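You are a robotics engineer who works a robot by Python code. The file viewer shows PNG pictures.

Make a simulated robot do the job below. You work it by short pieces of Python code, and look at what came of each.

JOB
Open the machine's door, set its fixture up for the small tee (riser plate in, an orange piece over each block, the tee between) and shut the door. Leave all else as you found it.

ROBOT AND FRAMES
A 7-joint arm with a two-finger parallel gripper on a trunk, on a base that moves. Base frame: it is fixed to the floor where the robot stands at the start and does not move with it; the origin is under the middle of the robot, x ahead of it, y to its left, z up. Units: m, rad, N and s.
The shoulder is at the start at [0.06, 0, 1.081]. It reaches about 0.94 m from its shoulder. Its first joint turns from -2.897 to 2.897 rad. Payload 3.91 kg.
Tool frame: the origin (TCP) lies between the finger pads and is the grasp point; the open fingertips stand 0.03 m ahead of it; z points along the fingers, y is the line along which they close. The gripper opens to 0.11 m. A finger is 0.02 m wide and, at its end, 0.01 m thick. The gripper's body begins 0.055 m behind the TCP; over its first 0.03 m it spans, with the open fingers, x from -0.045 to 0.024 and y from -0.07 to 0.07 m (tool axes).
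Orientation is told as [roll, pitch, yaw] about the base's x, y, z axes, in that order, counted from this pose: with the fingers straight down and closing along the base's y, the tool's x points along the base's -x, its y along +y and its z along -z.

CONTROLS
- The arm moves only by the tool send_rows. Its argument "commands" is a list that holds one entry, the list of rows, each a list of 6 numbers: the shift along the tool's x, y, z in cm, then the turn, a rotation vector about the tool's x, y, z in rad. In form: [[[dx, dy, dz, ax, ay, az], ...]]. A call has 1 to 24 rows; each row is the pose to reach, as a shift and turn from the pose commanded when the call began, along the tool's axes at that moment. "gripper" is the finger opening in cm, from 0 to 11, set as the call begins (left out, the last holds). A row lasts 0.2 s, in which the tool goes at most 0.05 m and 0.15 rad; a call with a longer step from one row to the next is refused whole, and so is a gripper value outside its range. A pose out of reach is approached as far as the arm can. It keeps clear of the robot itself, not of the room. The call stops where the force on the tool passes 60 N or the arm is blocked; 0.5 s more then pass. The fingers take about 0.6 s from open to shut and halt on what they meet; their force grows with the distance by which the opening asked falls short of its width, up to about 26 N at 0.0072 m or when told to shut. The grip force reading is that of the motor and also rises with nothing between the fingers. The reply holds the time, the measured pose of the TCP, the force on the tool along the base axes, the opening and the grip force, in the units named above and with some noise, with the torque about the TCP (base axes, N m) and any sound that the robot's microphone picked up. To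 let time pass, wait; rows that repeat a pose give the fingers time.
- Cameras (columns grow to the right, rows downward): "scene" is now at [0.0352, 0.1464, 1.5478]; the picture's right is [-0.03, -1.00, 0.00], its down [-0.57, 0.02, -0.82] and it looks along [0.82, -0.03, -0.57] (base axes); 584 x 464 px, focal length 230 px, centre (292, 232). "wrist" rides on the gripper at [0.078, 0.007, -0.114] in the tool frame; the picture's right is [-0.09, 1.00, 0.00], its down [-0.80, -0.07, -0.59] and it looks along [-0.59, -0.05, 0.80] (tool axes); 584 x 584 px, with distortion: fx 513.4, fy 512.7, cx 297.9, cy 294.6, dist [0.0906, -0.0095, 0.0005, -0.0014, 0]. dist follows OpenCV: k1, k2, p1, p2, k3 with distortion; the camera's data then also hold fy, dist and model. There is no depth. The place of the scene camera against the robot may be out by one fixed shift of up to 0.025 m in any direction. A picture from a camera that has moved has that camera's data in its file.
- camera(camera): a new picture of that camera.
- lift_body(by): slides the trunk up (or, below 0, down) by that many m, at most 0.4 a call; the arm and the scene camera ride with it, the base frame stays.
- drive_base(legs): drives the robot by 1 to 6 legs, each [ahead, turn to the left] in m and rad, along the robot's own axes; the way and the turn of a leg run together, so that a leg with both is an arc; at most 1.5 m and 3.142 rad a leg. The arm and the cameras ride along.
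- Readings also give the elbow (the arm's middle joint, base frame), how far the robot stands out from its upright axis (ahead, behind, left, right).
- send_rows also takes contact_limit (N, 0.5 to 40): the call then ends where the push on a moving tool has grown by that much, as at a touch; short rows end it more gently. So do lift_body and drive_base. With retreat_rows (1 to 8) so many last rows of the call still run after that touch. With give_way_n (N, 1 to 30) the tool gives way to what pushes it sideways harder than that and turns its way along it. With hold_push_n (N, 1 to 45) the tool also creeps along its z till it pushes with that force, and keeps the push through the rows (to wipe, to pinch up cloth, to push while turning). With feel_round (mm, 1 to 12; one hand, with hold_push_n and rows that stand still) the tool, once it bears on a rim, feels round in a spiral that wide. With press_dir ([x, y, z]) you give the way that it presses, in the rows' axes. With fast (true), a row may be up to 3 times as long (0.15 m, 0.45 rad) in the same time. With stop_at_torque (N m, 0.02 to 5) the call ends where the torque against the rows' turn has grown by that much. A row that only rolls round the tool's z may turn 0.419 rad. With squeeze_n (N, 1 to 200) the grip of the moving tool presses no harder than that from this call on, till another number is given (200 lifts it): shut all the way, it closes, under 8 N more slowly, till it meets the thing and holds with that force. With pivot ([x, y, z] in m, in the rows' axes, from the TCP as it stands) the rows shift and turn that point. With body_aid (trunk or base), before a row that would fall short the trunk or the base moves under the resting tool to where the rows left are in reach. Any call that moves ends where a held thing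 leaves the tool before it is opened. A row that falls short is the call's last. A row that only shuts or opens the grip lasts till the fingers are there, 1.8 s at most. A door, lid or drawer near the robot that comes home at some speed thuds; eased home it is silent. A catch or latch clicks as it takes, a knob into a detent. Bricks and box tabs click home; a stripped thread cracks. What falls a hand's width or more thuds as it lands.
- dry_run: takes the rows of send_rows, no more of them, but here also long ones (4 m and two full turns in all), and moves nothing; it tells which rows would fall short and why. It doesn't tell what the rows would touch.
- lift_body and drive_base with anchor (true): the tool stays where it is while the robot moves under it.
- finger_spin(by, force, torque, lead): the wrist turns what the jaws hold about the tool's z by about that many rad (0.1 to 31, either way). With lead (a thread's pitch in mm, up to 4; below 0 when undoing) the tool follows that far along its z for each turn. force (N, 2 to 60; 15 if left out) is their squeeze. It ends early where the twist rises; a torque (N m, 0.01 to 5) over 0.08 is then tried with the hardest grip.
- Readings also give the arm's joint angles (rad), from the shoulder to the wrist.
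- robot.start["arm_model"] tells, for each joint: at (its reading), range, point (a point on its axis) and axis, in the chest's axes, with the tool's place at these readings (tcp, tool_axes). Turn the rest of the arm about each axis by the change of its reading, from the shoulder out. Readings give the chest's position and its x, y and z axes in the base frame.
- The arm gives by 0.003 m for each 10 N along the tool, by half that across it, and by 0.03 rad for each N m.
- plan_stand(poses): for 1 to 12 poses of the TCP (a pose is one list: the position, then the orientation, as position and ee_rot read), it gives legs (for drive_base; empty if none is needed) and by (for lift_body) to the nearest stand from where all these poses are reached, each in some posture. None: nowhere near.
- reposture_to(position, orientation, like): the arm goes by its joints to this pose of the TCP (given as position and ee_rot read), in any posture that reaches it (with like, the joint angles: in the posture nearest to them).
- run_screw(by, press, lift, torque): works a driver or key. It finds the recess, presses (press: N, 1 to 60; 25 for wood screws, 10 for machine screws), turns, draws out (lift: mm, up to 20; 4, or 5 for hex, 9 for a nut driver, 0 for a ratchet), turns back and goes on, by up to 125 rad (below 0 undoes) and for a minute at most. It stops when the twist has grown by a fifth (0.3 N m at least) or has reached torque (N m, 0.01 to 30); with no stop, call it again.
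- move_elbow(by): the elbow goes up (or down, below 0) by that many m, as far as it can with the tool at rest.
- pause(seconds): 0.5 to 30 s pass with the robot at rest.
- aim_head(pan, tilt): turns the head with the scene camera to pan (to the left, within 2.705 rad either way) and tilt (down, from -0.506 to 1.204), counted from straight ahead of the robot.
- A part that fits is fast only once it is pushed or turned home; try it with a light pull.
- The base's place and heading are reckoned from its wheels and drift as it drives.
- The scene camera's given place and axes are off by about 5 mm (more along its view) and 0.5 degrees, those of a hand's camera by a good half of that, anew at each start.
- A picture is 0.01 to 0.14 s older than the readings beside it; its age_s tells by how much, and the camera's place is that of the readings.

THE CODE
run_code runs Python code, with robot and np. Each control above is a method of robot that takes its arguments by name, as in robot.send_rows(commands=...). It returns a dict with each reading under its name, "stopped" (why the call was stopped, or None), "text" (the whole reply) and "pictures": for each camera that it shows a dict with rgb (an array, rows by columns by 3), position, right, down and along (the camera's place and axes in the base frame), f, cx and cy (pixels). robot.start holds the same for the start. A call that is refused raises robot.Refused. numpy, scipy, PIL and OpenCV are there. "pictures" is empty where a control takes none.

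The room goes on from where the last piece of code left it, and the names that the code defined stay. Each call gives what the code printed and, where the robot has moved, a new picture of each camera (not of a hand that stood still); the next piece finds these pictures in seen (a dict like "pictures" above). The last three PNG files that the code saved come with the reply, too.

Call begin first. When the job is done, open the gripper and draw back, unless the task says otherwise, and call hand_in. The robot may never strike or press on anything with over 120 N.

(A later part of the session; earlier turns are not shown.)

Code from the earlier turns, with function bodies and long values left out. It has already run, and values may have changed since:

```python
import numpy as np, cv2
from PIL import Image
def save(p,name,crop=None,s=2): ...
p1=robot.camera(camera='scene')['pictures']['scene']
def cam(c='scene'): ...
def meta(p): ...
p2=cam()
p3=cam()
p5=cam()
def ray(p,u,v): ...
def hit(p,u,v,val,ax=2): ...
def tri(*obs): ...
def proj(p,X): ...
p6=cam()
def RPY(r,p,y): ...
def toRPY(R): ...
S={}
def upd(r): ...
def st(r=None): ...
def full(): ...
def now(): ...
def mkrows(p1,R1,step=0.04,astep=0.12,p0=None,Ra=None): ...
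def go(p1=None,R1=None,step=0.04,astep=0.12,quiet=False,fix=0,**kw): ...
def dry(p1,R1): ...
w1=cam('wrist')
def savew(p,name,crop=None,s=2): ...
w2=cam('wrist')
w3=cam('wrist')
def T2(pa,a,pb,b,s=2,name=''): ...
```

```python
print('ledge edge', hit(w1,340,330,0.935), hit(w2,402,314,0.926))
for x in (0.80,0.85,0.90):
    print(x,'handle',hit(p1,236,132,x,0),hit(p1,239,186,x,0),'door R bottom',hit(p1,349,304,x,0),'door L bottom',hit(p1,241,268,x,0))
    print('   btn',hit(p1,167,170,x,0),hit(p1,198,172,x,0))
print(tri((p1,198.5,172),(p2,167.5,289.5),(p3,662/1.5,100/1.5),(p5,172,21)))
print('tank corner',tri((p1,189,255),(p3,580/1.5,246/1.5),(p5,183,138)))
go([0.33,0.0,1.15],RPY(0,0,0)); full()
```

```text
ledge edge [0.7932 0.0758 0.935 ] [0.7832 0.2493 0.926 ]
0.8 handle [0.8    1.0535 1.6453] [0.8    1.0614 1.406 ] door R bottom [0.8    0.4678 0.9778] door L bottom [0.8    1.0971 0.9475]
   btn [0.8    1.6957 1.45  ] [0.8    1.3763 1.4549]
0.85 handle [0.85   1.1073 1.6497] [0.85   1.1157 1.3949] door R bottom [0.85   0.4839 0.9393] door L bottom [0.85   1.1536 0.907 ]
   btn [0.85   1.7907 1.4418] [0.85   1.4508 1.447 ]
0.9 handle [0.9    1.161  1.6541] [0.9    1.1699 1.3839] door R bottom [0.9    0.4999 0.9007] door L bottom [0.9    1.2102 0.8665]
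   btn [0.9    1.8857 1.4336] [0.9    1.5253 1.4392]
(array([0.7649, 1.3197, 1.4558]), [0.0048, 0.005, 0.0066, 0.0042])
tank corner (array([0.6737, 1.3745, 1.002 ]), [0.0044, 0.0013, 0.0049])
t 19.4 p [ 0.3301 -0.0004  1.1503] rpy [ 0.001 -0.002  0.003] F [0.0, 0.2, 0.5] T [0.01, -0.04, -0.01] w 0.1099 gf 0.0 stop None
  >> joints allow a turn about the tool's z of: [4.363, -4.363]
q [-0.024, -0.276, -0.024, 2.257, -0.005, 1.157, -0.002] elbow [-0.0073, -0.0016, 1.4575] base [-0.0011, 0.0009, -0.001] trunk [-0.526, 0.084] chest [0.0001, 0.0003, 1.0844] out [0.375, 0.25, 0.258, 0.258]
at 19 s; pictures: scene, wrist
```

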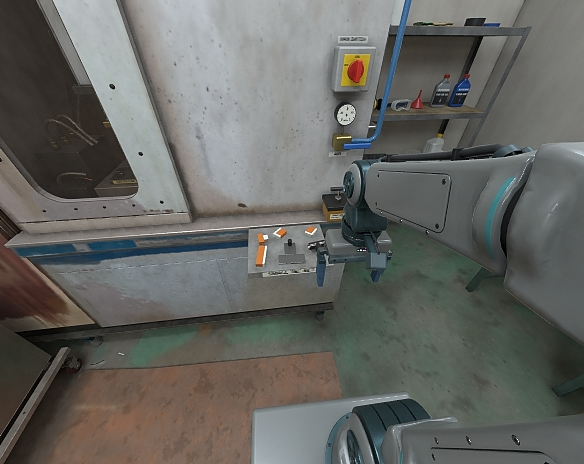

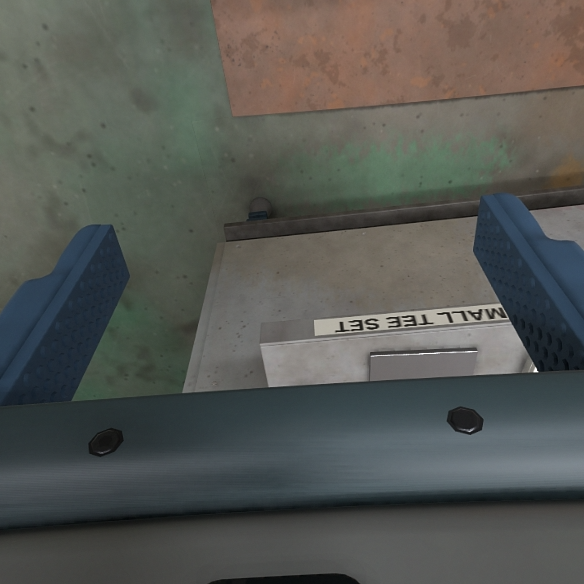

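```python
r=upd(robot.drive_base(legs=[[0,1.25],[0.8,0],[0,-0.6]])); st(); full()
robot.aim_head(pan=0.1,tilt=0.1); p7=cam(); print(meta(p7)); save(p7,'a.png',(150,100,450,340),4)
```

```text
t 28.5 p [0.5046 0.9473 1.1493] rpy [ 0.    -0.001  0.668] F [-0.2, 0.7, 0.3] T [-0.02, 0.02, 0.0] w 0.1099 gf 0.1 stop None
q [-0.024, -0.276, -0.023, 2.257, -0.007, 1.157, 0.002] elbow [0.2396, 0.7335, 1.4557] base [0.2428, 0.7448, 0.663] trunk [-0.526, 0.084] chest [0.2456, 0.7458, 1.0833] out [0.374, 0.254, 0.258, 0.258]
{'position': array([0.1797, 0.8998, 1.6074]), 'right': array([ 0.6921, -0.7218,  0.0001]), 'down': array([-0.0721, -0.0692, -0.995 ]), 'along': array([ 0.7182,  0.6886, -0.1   ]), 'f': np.float64(229.6), 'cx': np.float64(292.0), 'cy': np.float64(232.0), 'age_s': np.float64(0.123)}
at 30 s; pictures: scene, wrist, a.png
```

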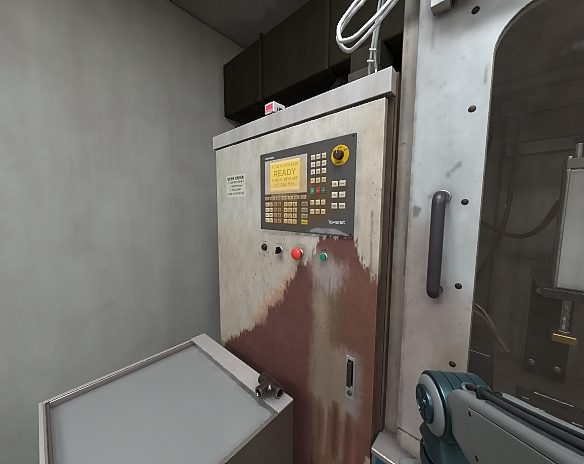

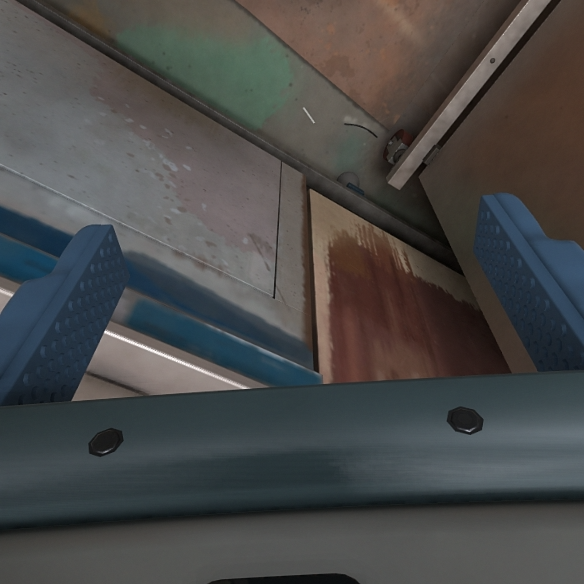

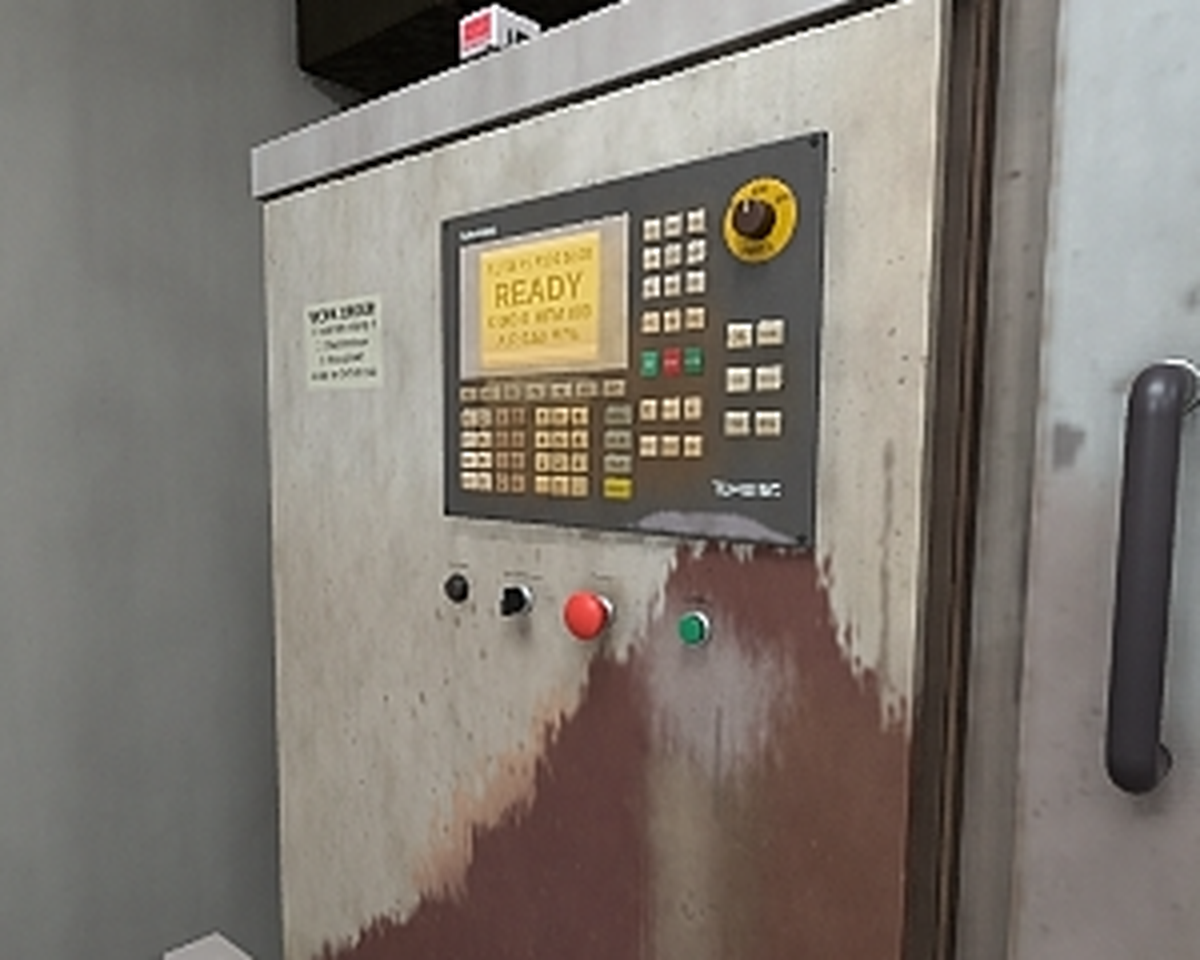

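```python
print('green',tri((p1,198.5,172),(p2,167.5,289.5),(p7,323,257)))
print('black',tri((p1,167,170),(p2,134.3,286),(p7,264,247)))
print('handle bot',tri((p1,238,186),(p2,208,304),(p7,433.5,295)))
print('handle top',tri((p1,235,133),(p2,210,253),(p7,440,195)))
print('note',tri((p1,142,124),(p7,236,186)))
dry([0.52,1.30,1.50],RPY(0,-1.1,0.5))
```

```text
green (array([0.7636, 1.3229, 1.4577]), [0.004, 0.0025, 0.0016])
black (array([0.7452, 1.5939, 1.4588]), [0.0011, 0.0012, 0.0003])
handle bot (array([0.7482, 1.0136, 1.418 ]), [0.0018, 0.0016, 0.0009])
handle top (array([0.7524, 1.0139, 1.6378]), [0.0035, 0.0036, 0.0009])
note (array([0.7535, 1.7943, 1.7103]), [0.0018, 0.0018])
every row is in reach
at 30 s; pictures: scene, wrist
```

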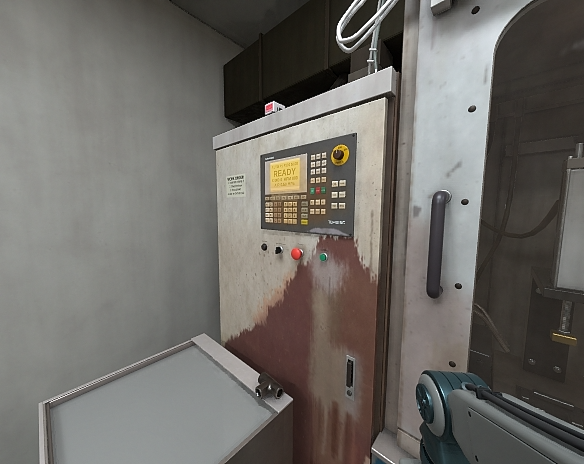

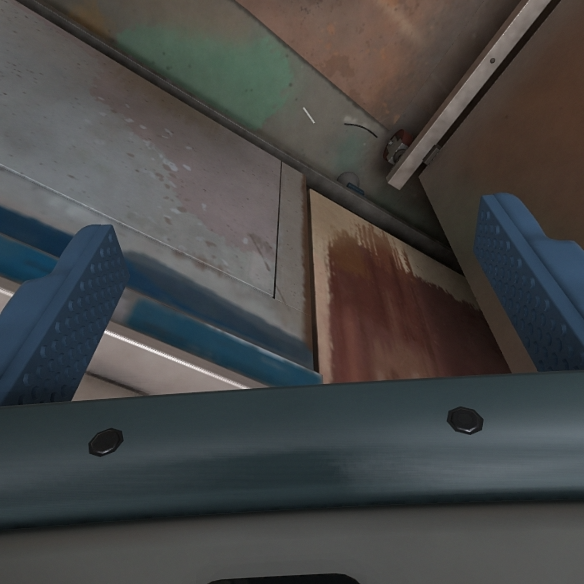

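```python
go([0.52,1.33,1.50],RPY(0,-1.1,0.45)); full()
w4=cam('wrist'); savew(w4,'a.png',None,2)
```

```text
t 33.0 p [0.5196 1.3266 1.5016] rpy [ 0.004 -1.103  0.443] F [-0.2, -0.3, -0.7] T [0.03, -0.01, 0.0] w 0.1099 gf 0.1 stop None
  >> joints allow a turn about the tool's z of: [1.92, -4.014]
q [-0.429, 0.354, 0.583, 0.883, -1.168, 1.377, 1.023] elbow [0.3498, 0.938, 1.4283] base [0.2428, 0.7448, 0.663] trunk [-0.526, 0.084] chest [0.2457, 0.7459, 1.0833] out [0.619, 0.254, 0.387, 0.258]
at 33 s; pictures: scene, wrist, a.png
```

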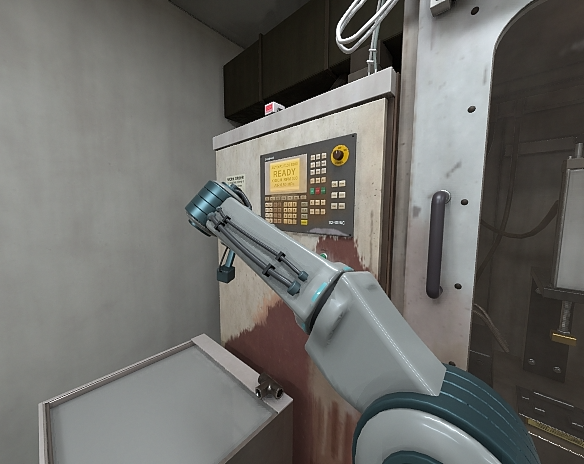

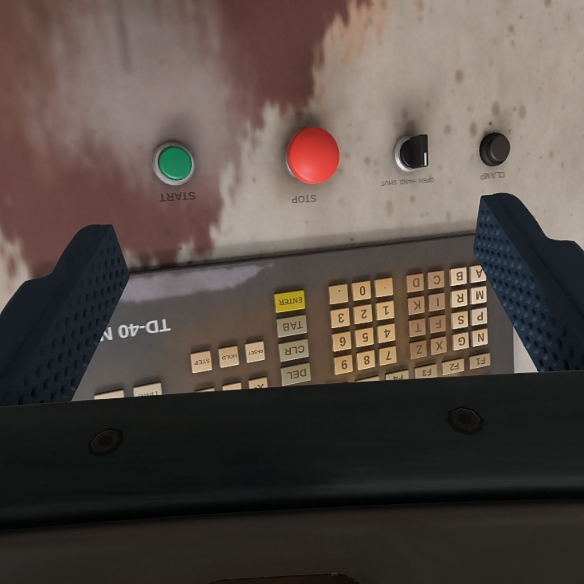

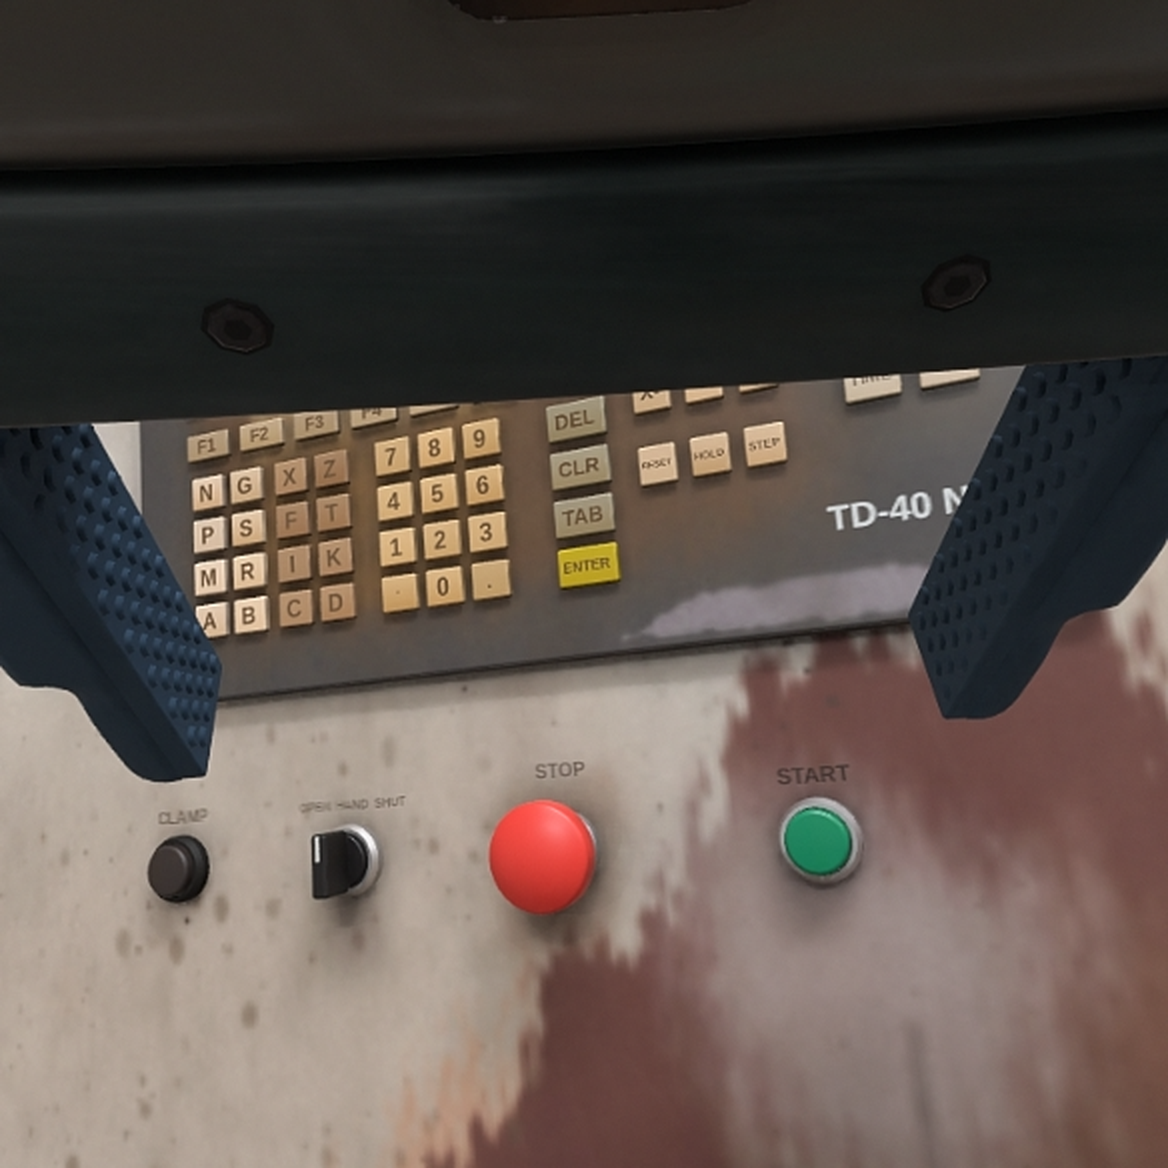

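```python
Rn=RPY(0,-1.25,0.85)
dry([0.55,1.45,1.62],Rn)
go([0.55,1.45,1.62],Rn); full()
w5=cam('wrist'); savew(w5,'a.png',None,2)
```

```text
would fall short: row 2, 3, 4, 5 (row 2: the arm is stretched; short by 0.007 m and 0.017 rad; no clear posture reaches the last pose from here; with body_aid the robot looks for a place from which the rows are in reach)
t 34.3 p [0.5333 1.3763 1.546 ] rpy [ 0.007 -1.159  0.605] F [1.4, -1.1, -0.3] T [0.0, -0.03, 0.0] w 0.1099 gf 0.1 stop None
  >> out of reach, approached as far as the arm can: row 3 (row 3: the arm is stretched; short by 0.037 m and 0.087 rad)
  >> joints allow a turn about the tool's z of: [2.443, -3.665]
q [-0.644, 0.649, 0.595, 0.216, -1.257, 1.395, 0.611] elbow [0.3402, 1.0315, 1.365] base [0.2428, 0.7448, 0.663] trunk [-0.526, 0.084] chest [0.2457, 0.7461, 1.0842] out [0.65, 0.254, 0.394, 0.258]
at 34 s; pictures: scene, wrist, a.png
```

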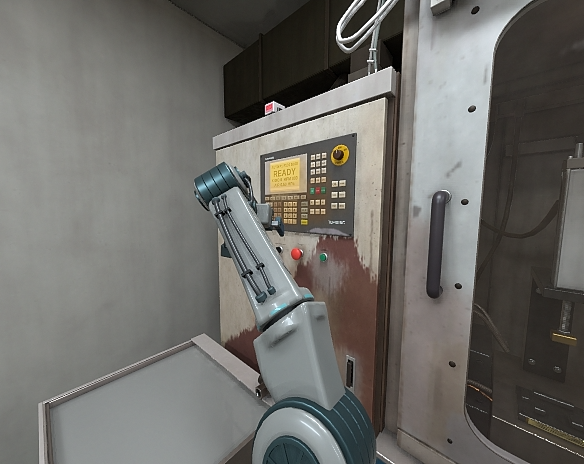

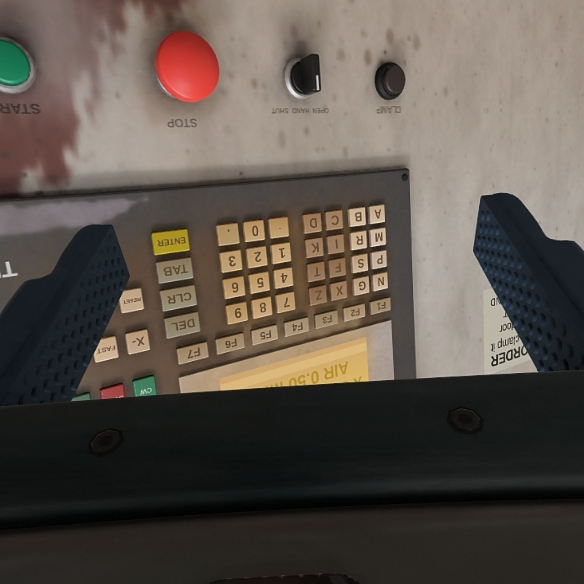

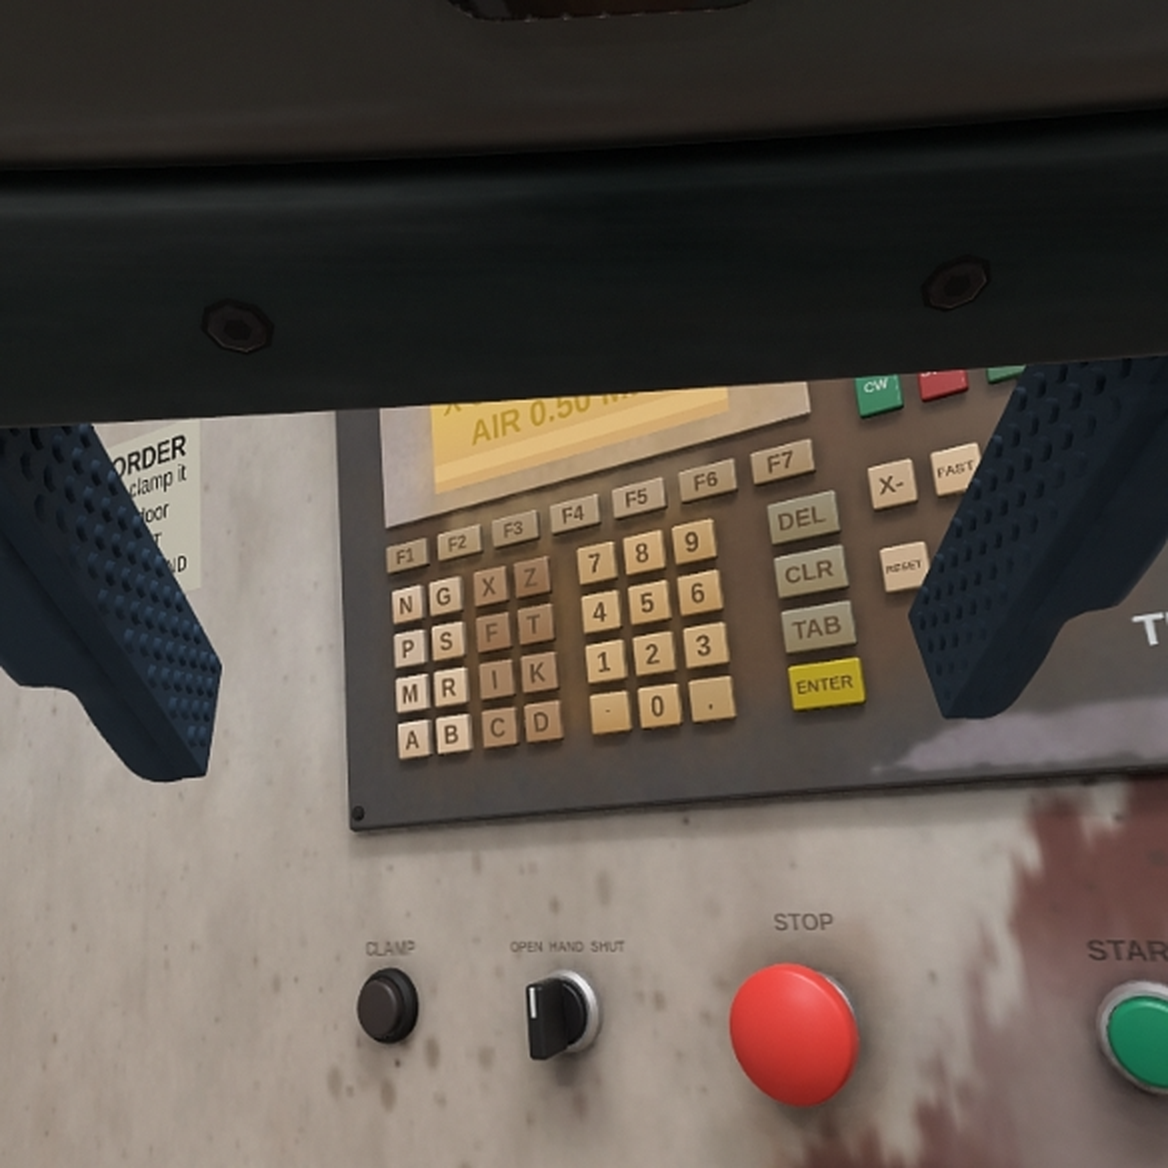

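```python
go([0.53,1.36,1.58],RPY(0,-1.45,0.8)); full()
w6=cam('wrist'); savew(w6,'a.png',(0,0,584,400),2.2)
```

```text
t 35.5 p [0.5305 1.3616 1.5814] rpy [ 0.045 -1.452  0.749] F [-0.4, 0.0, 0.6] T [0.01, -0.01, -0.02] w 0.1099 gf 0.2 stop None
  >> joints allow a turn about the tool's z of: [2.094, -3.84]
q [-0.229, 0.298, 0.721, 0.948, -1.239, 0.864, 0.93] elbow [0.361, 0.9066, 1.4352] base [0.2428, 0.7448, 0.663] trunk [-0.526, 0.084] chest [0.245, 0.7458, 1.0836] out [0.643, 0.254, 0.379, 0.258]
at 36 s; pictures: scene, wrist, a.png
```

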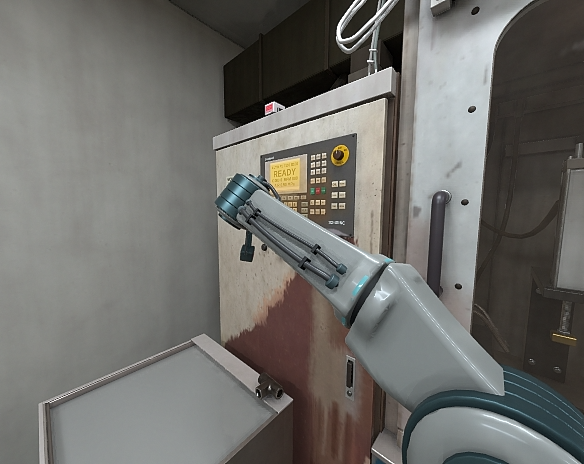

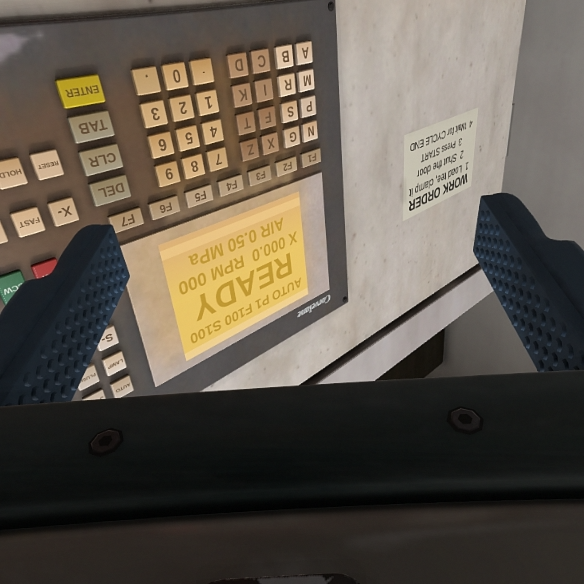

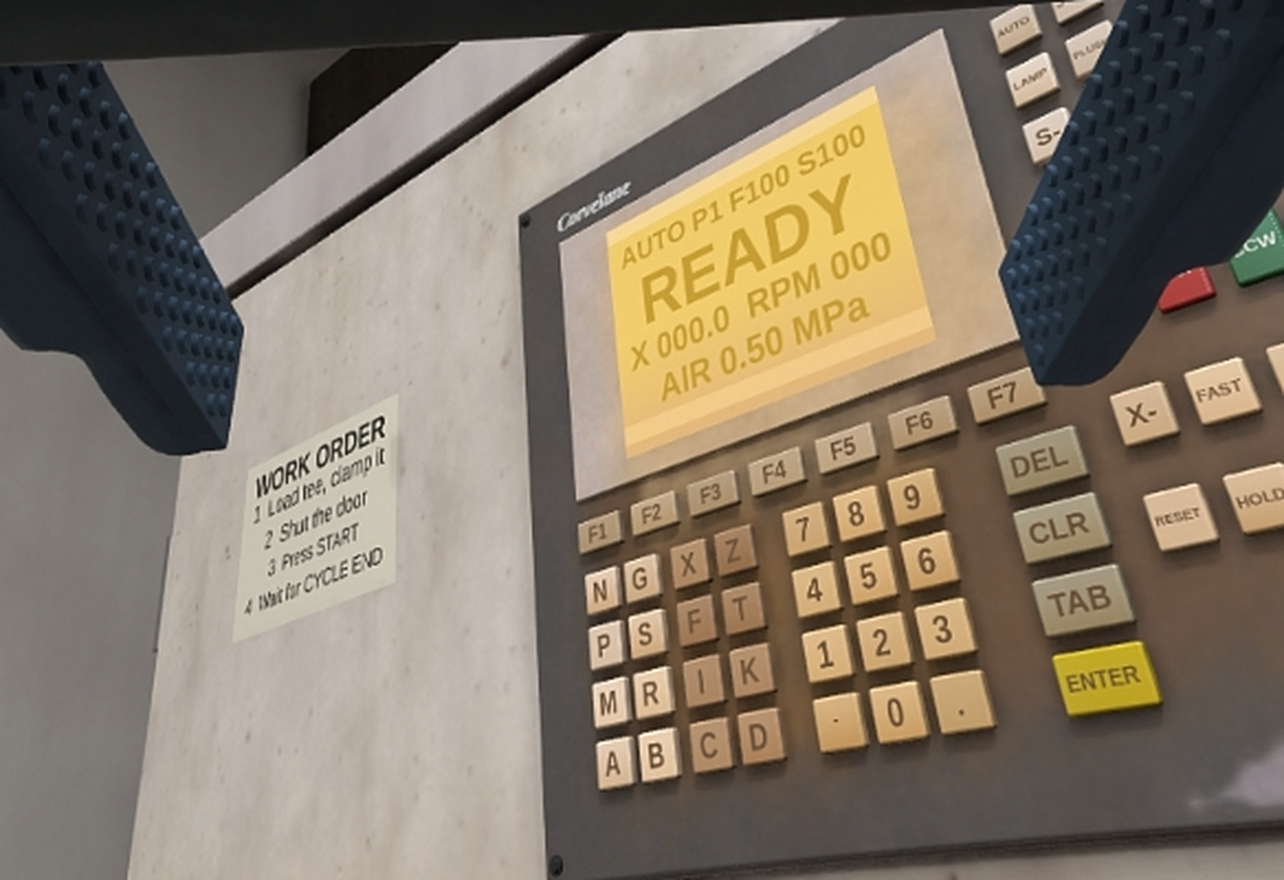

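```python
go([0.52,1.05,1.45],RPY(0,-1.2,0.6)); full()
r=upd(robot.drive_base(legs=[[0,-0.63]])); st(); full()
robot.aim_head(pan=0.0,tilt=0.3)
```

```text
t 37.8 p [0.5183 1.0468 1.4529] rpy [-0.013 -1.204  0.619] F [-0.7, 1.6, 0.2] T [-0.01, -0.01, 0.01] w 0.1099 gf 0.0 stop None
  >> joints allow a turn about the tool's z of: [0.349, -4.014]
q [-0.15, -0.571, 0.15, 1.948, -0.473, 0.651, 0.585] elbow [0.1691, 0.6599, 1.4215] base [0.2428, 0.7448, 0.663] trunk [-0.526, 0.084] chest [0.2451, 0.7459, 1.0837] out [0.436, 0.254, 0.258, 0.258]
t 40.0 p [0.6443 0.8267 1.4531] rpy [-0.012 -1.202 -0.017] F [-0.2, -0.5, 0.2] T [0.03, -0.03, 0.01] w 0.1099 gf 0.2 stop None
q [-0.147, -0.567, 0.155, 1.944, -0.473, 0.656, 0.586] elbow [0.1352, 0.7233, 1.4237] base [0.2451, 0.7467, 0.029] trunk [-0.527, 0.083] chest [0.245, 0.7457, 1.0837] out [0.436, 0.259, 0.258, 0.258]
at 41 s; pictures: scene, wrist
```

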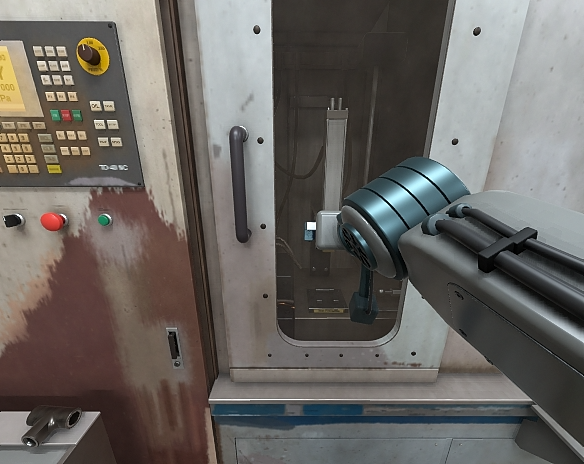

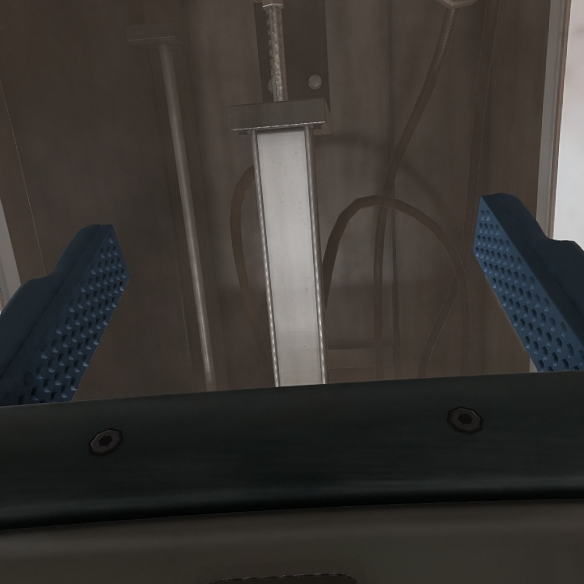

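```python
s2=seen['scene']
Rh=RPY(0,-1.3,0.03)
go([0.60,0.95,1.47],Rh); wa=cam('wrist'); save(wa,'a.png',None,2)
go([0.60,1.05,1.47],Rh); wb=cam('wrist'); save(wb,'b.png',None,2); full()
print('handle',tri((p7,433.5,295),(s2,242,238)),tri((p7,440,195),(s2,237,131)))
```

```text
t 42.4 p [0.5939 0.9514 1.4736] rpy [-0.007 -1.299  0.031] F [0.1, -0.3, 0.2] T [0.03, 0.04, 0.02] w 0.1099 gf 0.0 stop None
  >> joints allow a turn about the tool's z of: [0.0, -4.189]
t 43.6 p [0.6033 1.0519 1.4679] rpy [ 0.017 -1.297  0.02 ] F [-1.0, 0.0, 0.6] T [0.03, -0.01, -0.01] w 0.1099 gf 0.1 stop None
  >> joints allow a turn about the tool's z of: [0.175, -4.363]
q [0.112, -0.408, 0.89, 1.702, -0.766, 0.864, 1.148] elbow [0.18, 0.7853, 1.4403] base [0.2451, 0.7467, 0.031] trunk [-0.527, 0.083] chest [0.245, 0.7458, 1.0837] out [0.399, 0.259, 0.364, 0.258]
handle (array([0.685 , 1.0011, 1.4434]), [0.0034, 0.0034]) (array([0.7424, 1.0121, 1.6363]), [0.0001, 0.0001])
at 44 s; pictures: scene, wrist, a.png, b.png
```

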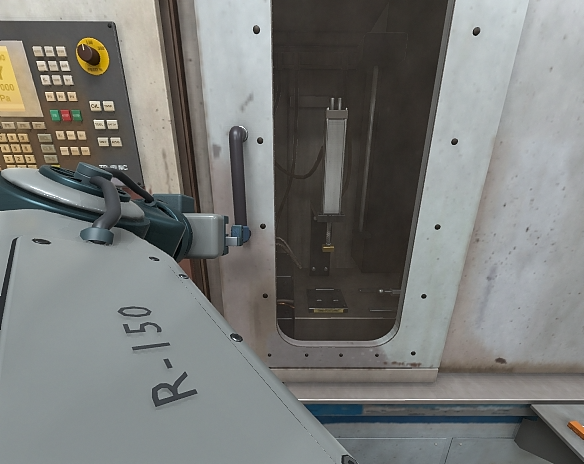

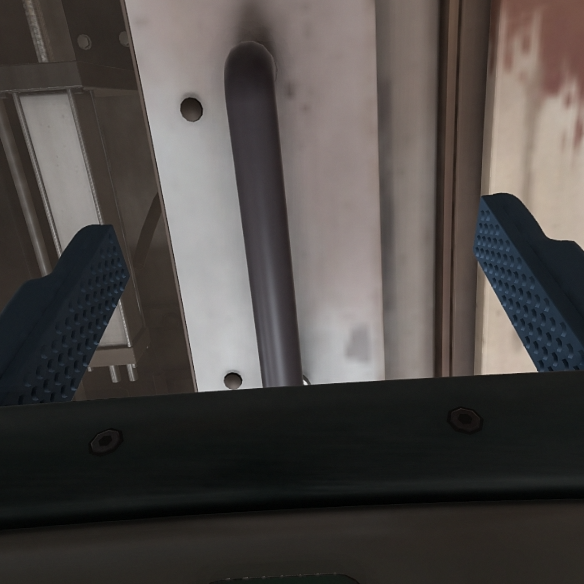

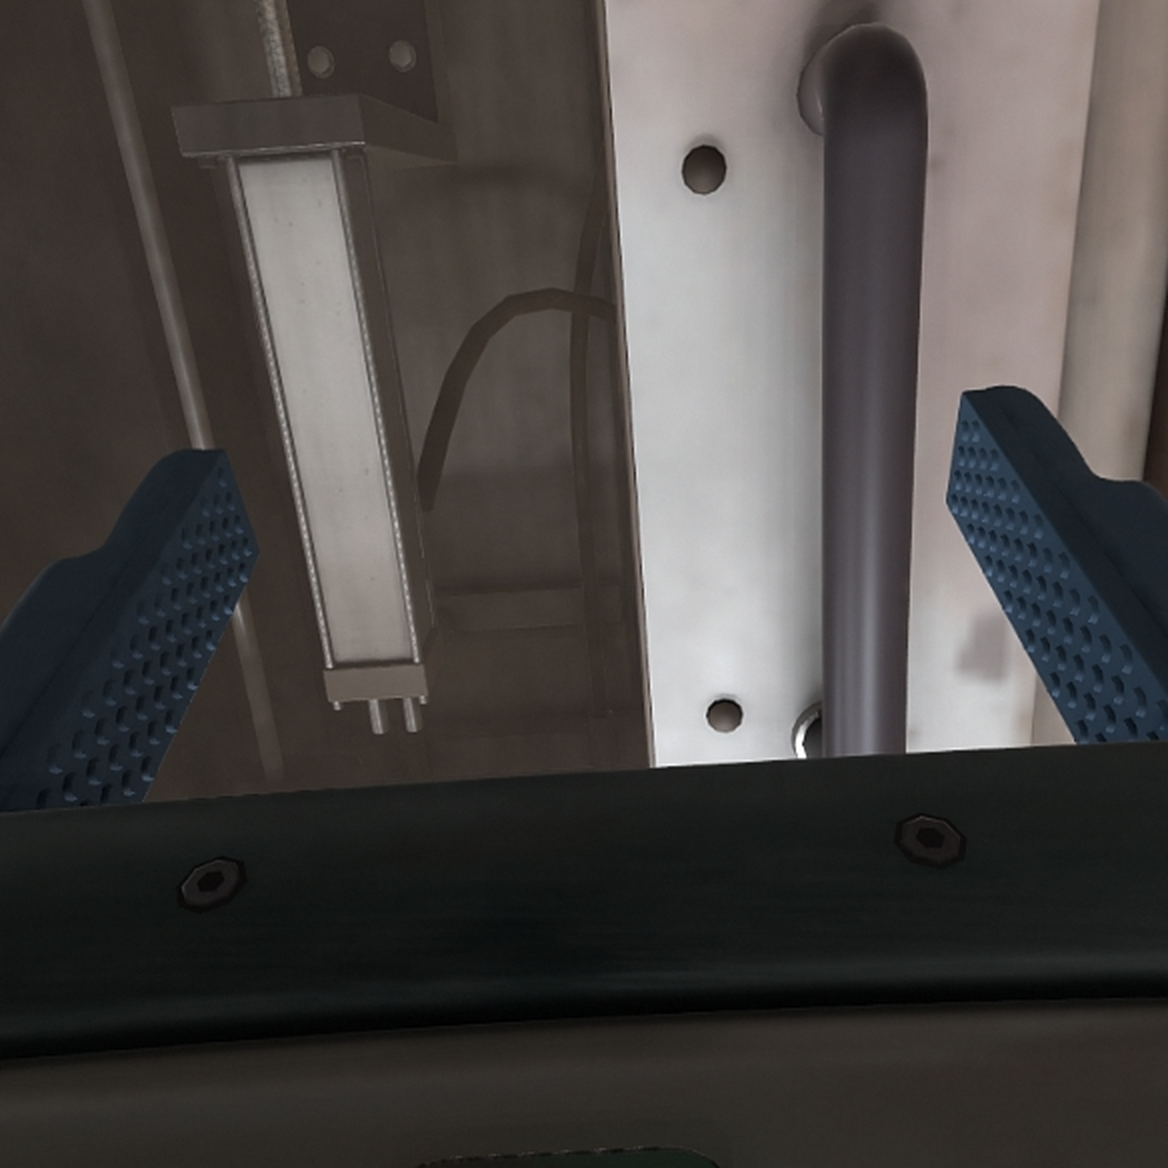

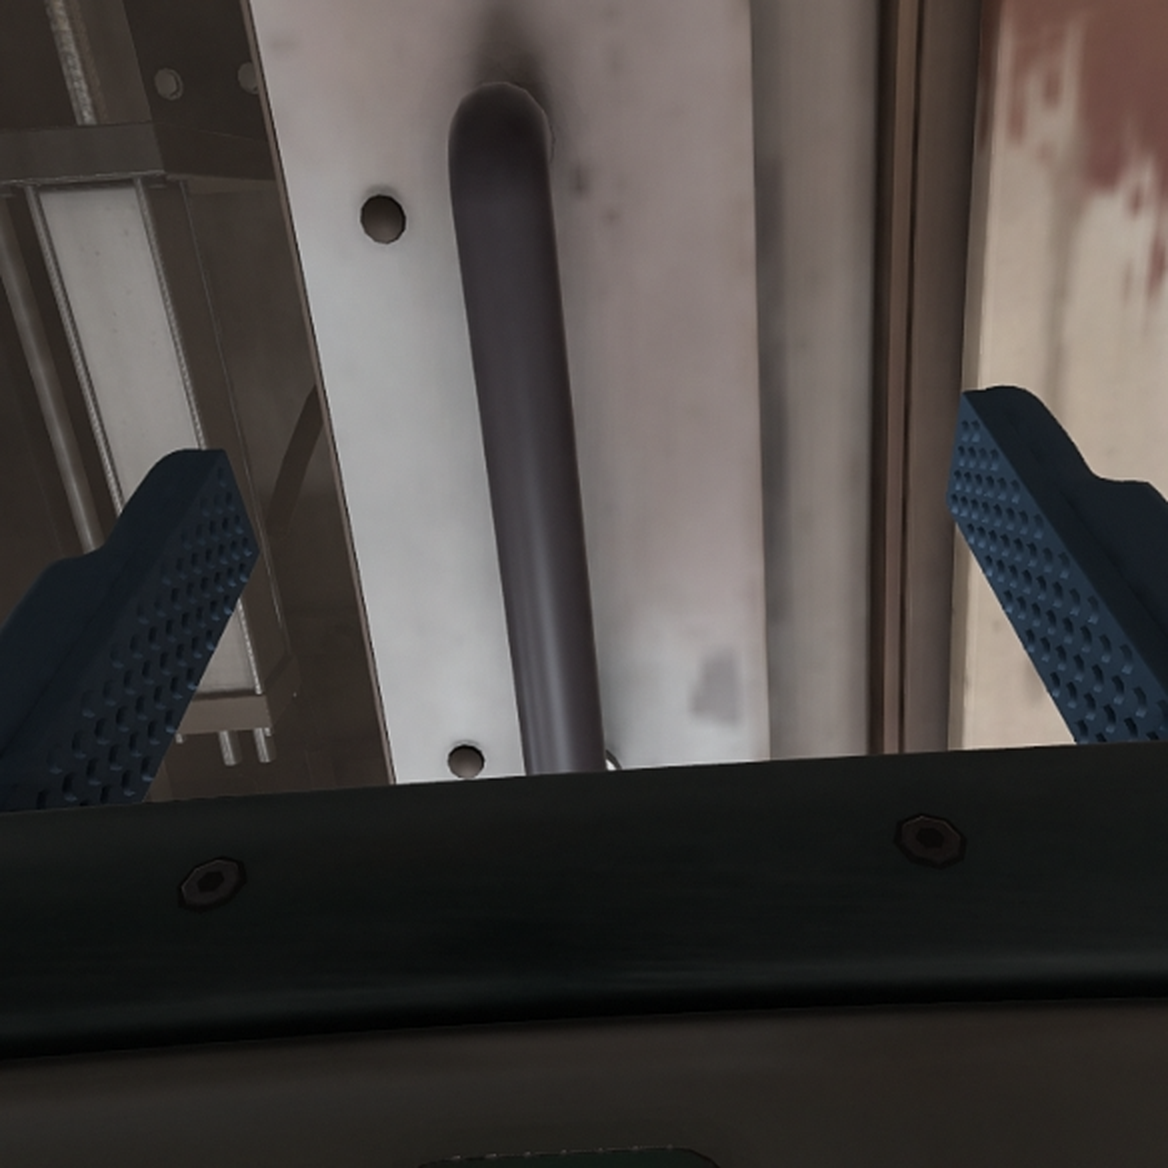

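```python
T2(wa,(704,169),wb,(383,219),name='rivet lo'); T2(wa,(724,715),wb,(465,762),name='rivet hi')
def plane(p,a,b,s=2):
    o,d1=ray(p,a[0]/s-.25,a[1]/s-.25);_,d2=ray(p,b[0]/s-.25,b[1]/s-.25);n=np.cross(d1,d2);n/=np.linalg.norm(n);return n,n@o
n1,c1=plane(wa,(875,200),(864,700)); n2,c2=plane(wb,(503,200),(559,700))
for z in (1.45,1.5,1.6):
    print(z,np.linalg.solve(np.array([n1[:2],n2[:2]]),[c1-n1[2]*z,c2-n2[2]*z]))
# door corner positions
for nm,uv in dict(doorBR=(437,381),doorBL=(232,381),rivR1=(476,31),rivR2=(455,141),rivR3=(437,227),rivL1=(256,29),rivL2=(260,141),rivL3=(263,227)).items(): print(nm,hit(s2,*uv,0.80,0))
print(tri((s2,455,141),(p1,340.5,134),(p6,133,202)),tri((s2,260,141),(p7,465,201),(p1,249.5,136.5)))
```

```text
rivet lo [0.8222 0.9892 1.4236] [0.0009, 0.0009]
rivet hi [0.8206 0.9883 1.6186] [0.0002, 0.0002]
1.45 [0.7735 1.0308]
1.5 [0.7737 1.0306]
1.6 [0.7741 1.0302]
doorBR [0.8    0.4956 0.9799]
doorBL [0.8    1.0904 0.9585]
rivR1 [0.8    0.5785 1.8084]
rivR2 [0.8    0.5774 1.6224]
rivR3 [0.8    0.58   1.4389]
rivL1 [0.8    0.9788 1.8167]
rivL2 [0.8    0.9794 1.6233]
rivL3 [0.8    0.9801 1.4354]
(array([0.82  , 0.5649, 1.625 ]), [0.001, 0.0023, 0.0032]) (array([0.8063, 0.9787, 1.6245]), [0.0018, 0.0016, 0.0006])
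at 44 s; pictures: none, as the robot has not moved
```

```python
Rh=RPY(0,-1.4,0.03)
go([0.70,1.029,1.50],Rh,gripper=7); 
go([0.770,1.0305,1.50],Rh,contact_limit=8,fix=1); full()
dry([0.787,0.45,1.50],Rh)
```

```text
t 44.8 p [0.7015 1.0297 1.5011] rpy [-0.014 -1.403  0.046] F [0.4, 0.7, -0.6] T [0.0, -0.01, 0.0] w 0.0701 gf 0.0 stop None
  >> joints allow a turn about the tool's z of: [1.047, -4.189]
t 48.9 p [0.7702 1.0312 1.5017] rpy [-0.009 -1.394  0.034] F [-0.5, -0.4, 0.1] T [-0.03, 0.0, -0.02] w 0.0701 gf 0.1 stop None
  >> joints allow a turn about the tool's z of: [1.745, -4.189]
q [0.361, 0.003, 1.152, 1.468, -1.241, 0.843, 1.267] elbow [0.3337, 0.7764, 1.4623] base [0.2451, 0.7467, 0.031] trunk [-0.527, 0.083] chest [0.2453, 0.7457, 1.0836] out [0.564, 0.259, 0.326, 0.258]
every row is in reach
at 49 s; pictures: scene, wrist
```

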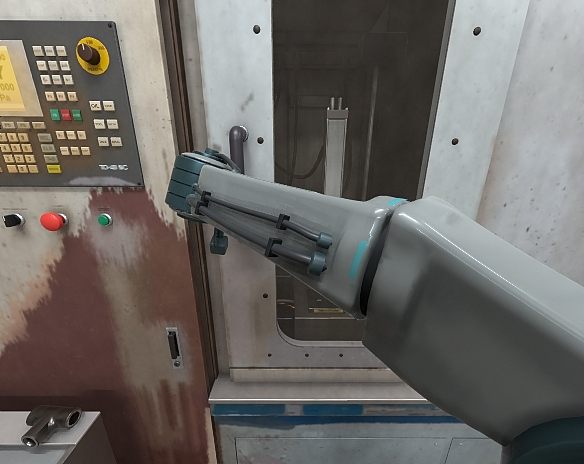

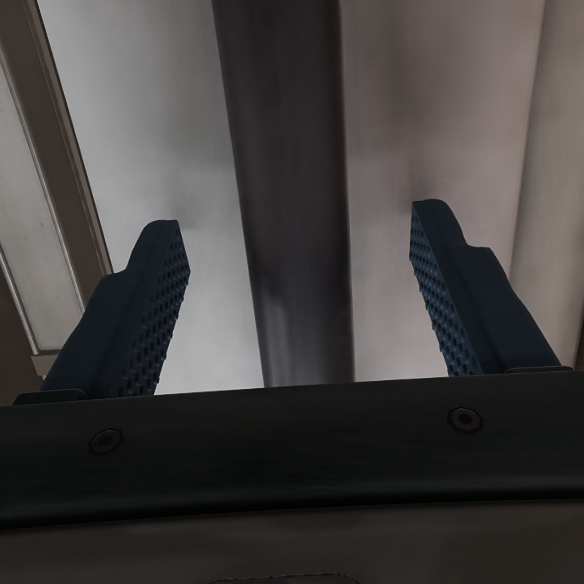

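```python
def grip(w,n=3,**kw):
    r=upd(robot.send_rows(commands=[[[0,0,0,0,0,0]]*n],gripper=w,**kw)); st(r); return r
grip(0)
dd=np.array([0.03,-1,0]); dd/=np.linalg.norm(dd)
pH0=S['p'].copy()
go(S['p']+0.04*dd,step=0.005,contact_limit=35)
```

```text
t 49.9 p [0.7692 1.0335 1.5008] rpy [ 0.002 -1.398  0.024] F [0.0, 3.2, -0.7] T [-0.16, -0.06, -0.16] w 0.027 gf 25.7 stop None
  >> mean force: [0.11, 1.77, 0.03]
  >> joints allow a turn about the tool's z of: [1.745, -4.189]
t 52.0 p [0.7706 1.0023 1.5008] rpy [ 0.    -1.4    0.042] F [1.2, 19.6, 1.9] T [0.06, -0.23, 0.0] w 0.027 gf 26.1 stop None
  >> joints allow a turn about the tool's z of: [2.094, -4.189]
at 52 s; pictures: scene, wrist
```

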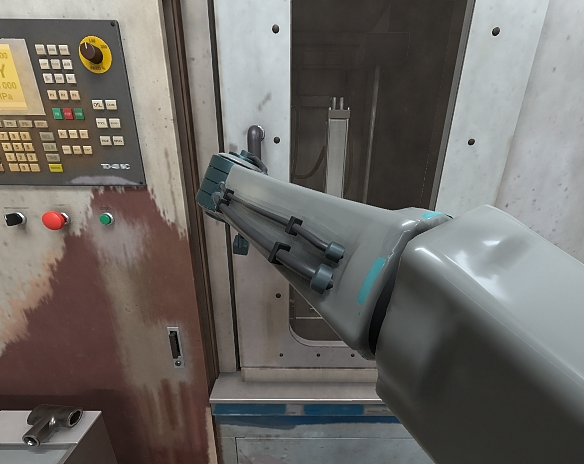

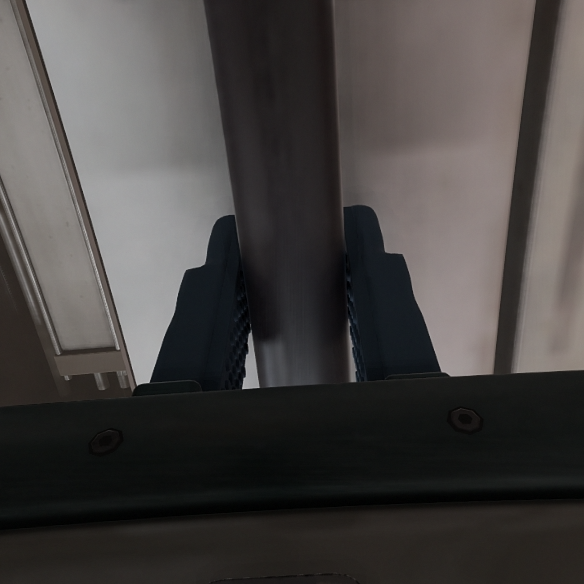

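```python
for k in range(2):
    r=go(S['p']+0.18*dd,Rh,step=0.008,contact_limit=25)
    if r['stopped']: break
full()
```

```text
t 59.7 p [0.7769 0.8224 1.5006] rpy [-0.005 -1.405  0.032] F [5.4, 18.7, 5.1] T [0.07, 0.1, 0.09] w 0.027 gf 25.9 stop None
  >> joints allow a turn about the tool's z of: [2.269, -4.014]
t 67.4 p [0.781  0.6439 1.5008] rpy [-0.007 -1.396  0.035] F [7.3, 22.5, 5.5] T [0.18, -0.01, 0.05] w 0.027 gf 26.2 stop None
  >> joints allow a turn about the tool's z of: [4.014, -3.665]
q [-0.682, -0.374, -0.747, 1.698, -0.068, 0.328, -0.185] elbow [0.2358, 0.6551, 1.4485] base [0.2451, 0.7468, 0.033] trunk [-0.527, 0.083] chest [0.2474, 0.7486, 1.0839] out [0.563, 0.259, 0.258, 0.258]
at 67 s; pictures: scene, wrist
```

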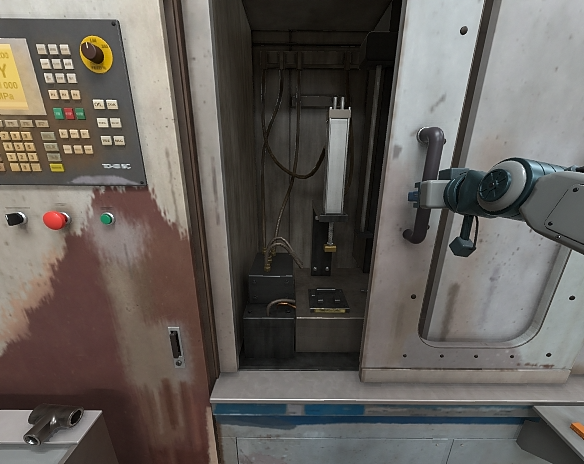

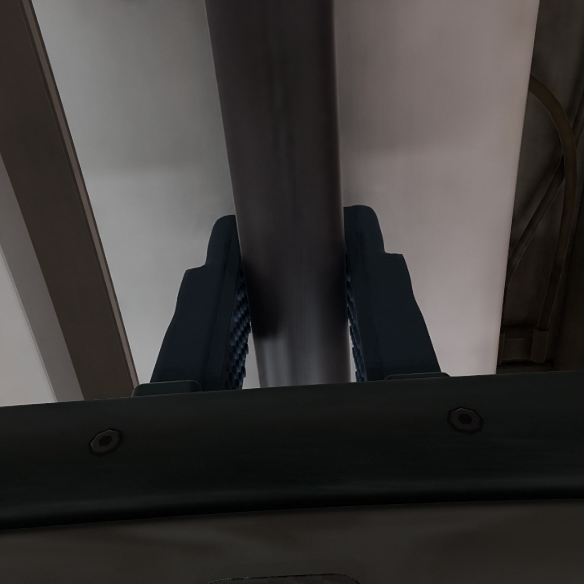

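```python
dd=np.array([0.04,-1,0]); dd/=np.linalg.norm(dd)
r=go(S['p']+0.17*dd,Rh,step=0.008,contact_limit=18); full()
```

```text
t 72.5 p [0.783  0.5631 1.501 ] rpy [ 0.03  -1.393  0.028] F [-4.0, 33.1, 9.9] T [-0.13, -0.16, 0.1] w 0.0271 gf 26.2 stop stopped in row 15: the force on the tool changed by as much as was asked; the commanded pose now lies on the row's line, as far along as the tool got
  >> joints allow a turn about the tool's z of: [4.189, -3.316]
  >> stopped in row 15: the force on the tool changed by as much as was asked; the commanded pose now lies on the row's line, as far along as the tool got
q [-1.042, -0.517, -1.147, 1.559, -0.04, 0.435, -0.41] elbow [0.2565, 0.5766, 1.4189] base [0.2449, 0.7474, 0.048] trunk [-0.527, 0.083] chest [0.2437, 0.766, 1.0861] out [0.561, 0.259, 0.272, 0.263]
at 72 s; pictures: scene, wrist
```

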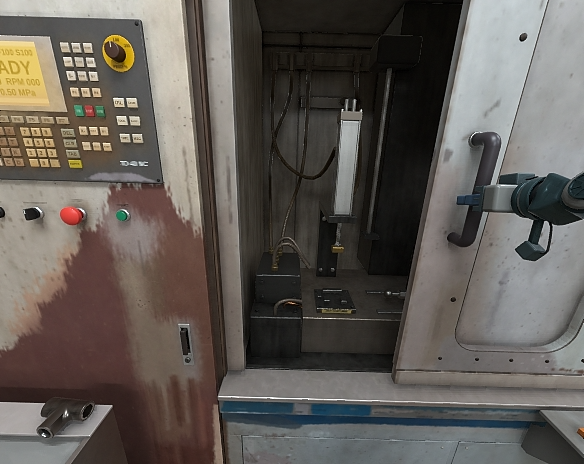

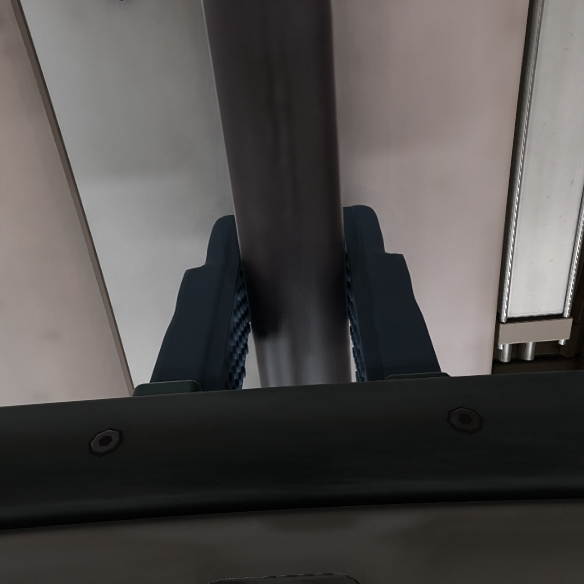

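```python
for k in range(5):
    r=upd(robot.send_rows(commands=[[[0,0.3,0,0,0,0],[0,0.6,0,0,0,0],[0,0.6,0,0,0,0]]])); st(); full()
    if r['contact_force'][1]<8: break
```

```text
t 73.2 p [0.783  0.5631 1.501 ] rpy [ 0.027 -1.395  0.028] F [-2.3, 29.1, 11.1] T [-0.18, -0.22, 0.1] w 0.027 gf 26.4 stop None
  >> joints allow a turn about the tool's z of: [4.014, -3.491]
q [-0.984, -0.48, -1.082, 1.583, -0.038, 0.414, -0.379] elbow [0.2498, 0.5944, 1.4272] base [0.2451, 0.7474, 0.047] trunk [-0.527, 0.083] chest [0.2443, 0.7499, 1.0849] out [0.561, 0.259, 0.258, 0.262]
t 74.0 p [0.783  0.5631 1.501 ] rpy [ 0.022 -1.394  0.029] F [-2.7, 10.7, 4.9] T [-0.13, -0.11, 0.28] w 0.027 gf 26.3 stop None
  >> joints allow a turn about the tool's z of: [4.014, -3.491]
q [-0.969, -0.471, -1.065, 1.592, -0.038, 0.407, -0.37] elbow [0.2499, 0.6, 1.4299] base [0.245, 0.7474, 0.041] trunk [-0.527, 0.083] chest [0.245, 0.7477, 1.0844] out [0.562, 0.259, 0.258, 0.259]
t 74.7 p [0.7829 0.5632 1.501 ] rpy [ 0.022 -1.397  0.025] F [1.4, 3.1, 6.9] T [-0.21, -0.06, 0.28] w 0.027 gf 25.8 stop None
  >> joints allow a turn about the tool's z of: [4.014, -3.491]
q [-0.958, -0.466, -1.056, 1.597, -0.038, 0.4, -0.365] elbow [0.249, 0.6008, 1.4315] base [0.2451, 0.7474, 0.041] trunk [-0.527, 0.083] chest [0.2462, 0.7447, 1.0846] out [0.562, 0.259, 0.258, 0.259]
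at 75 s; pictures: scene, wrist
```

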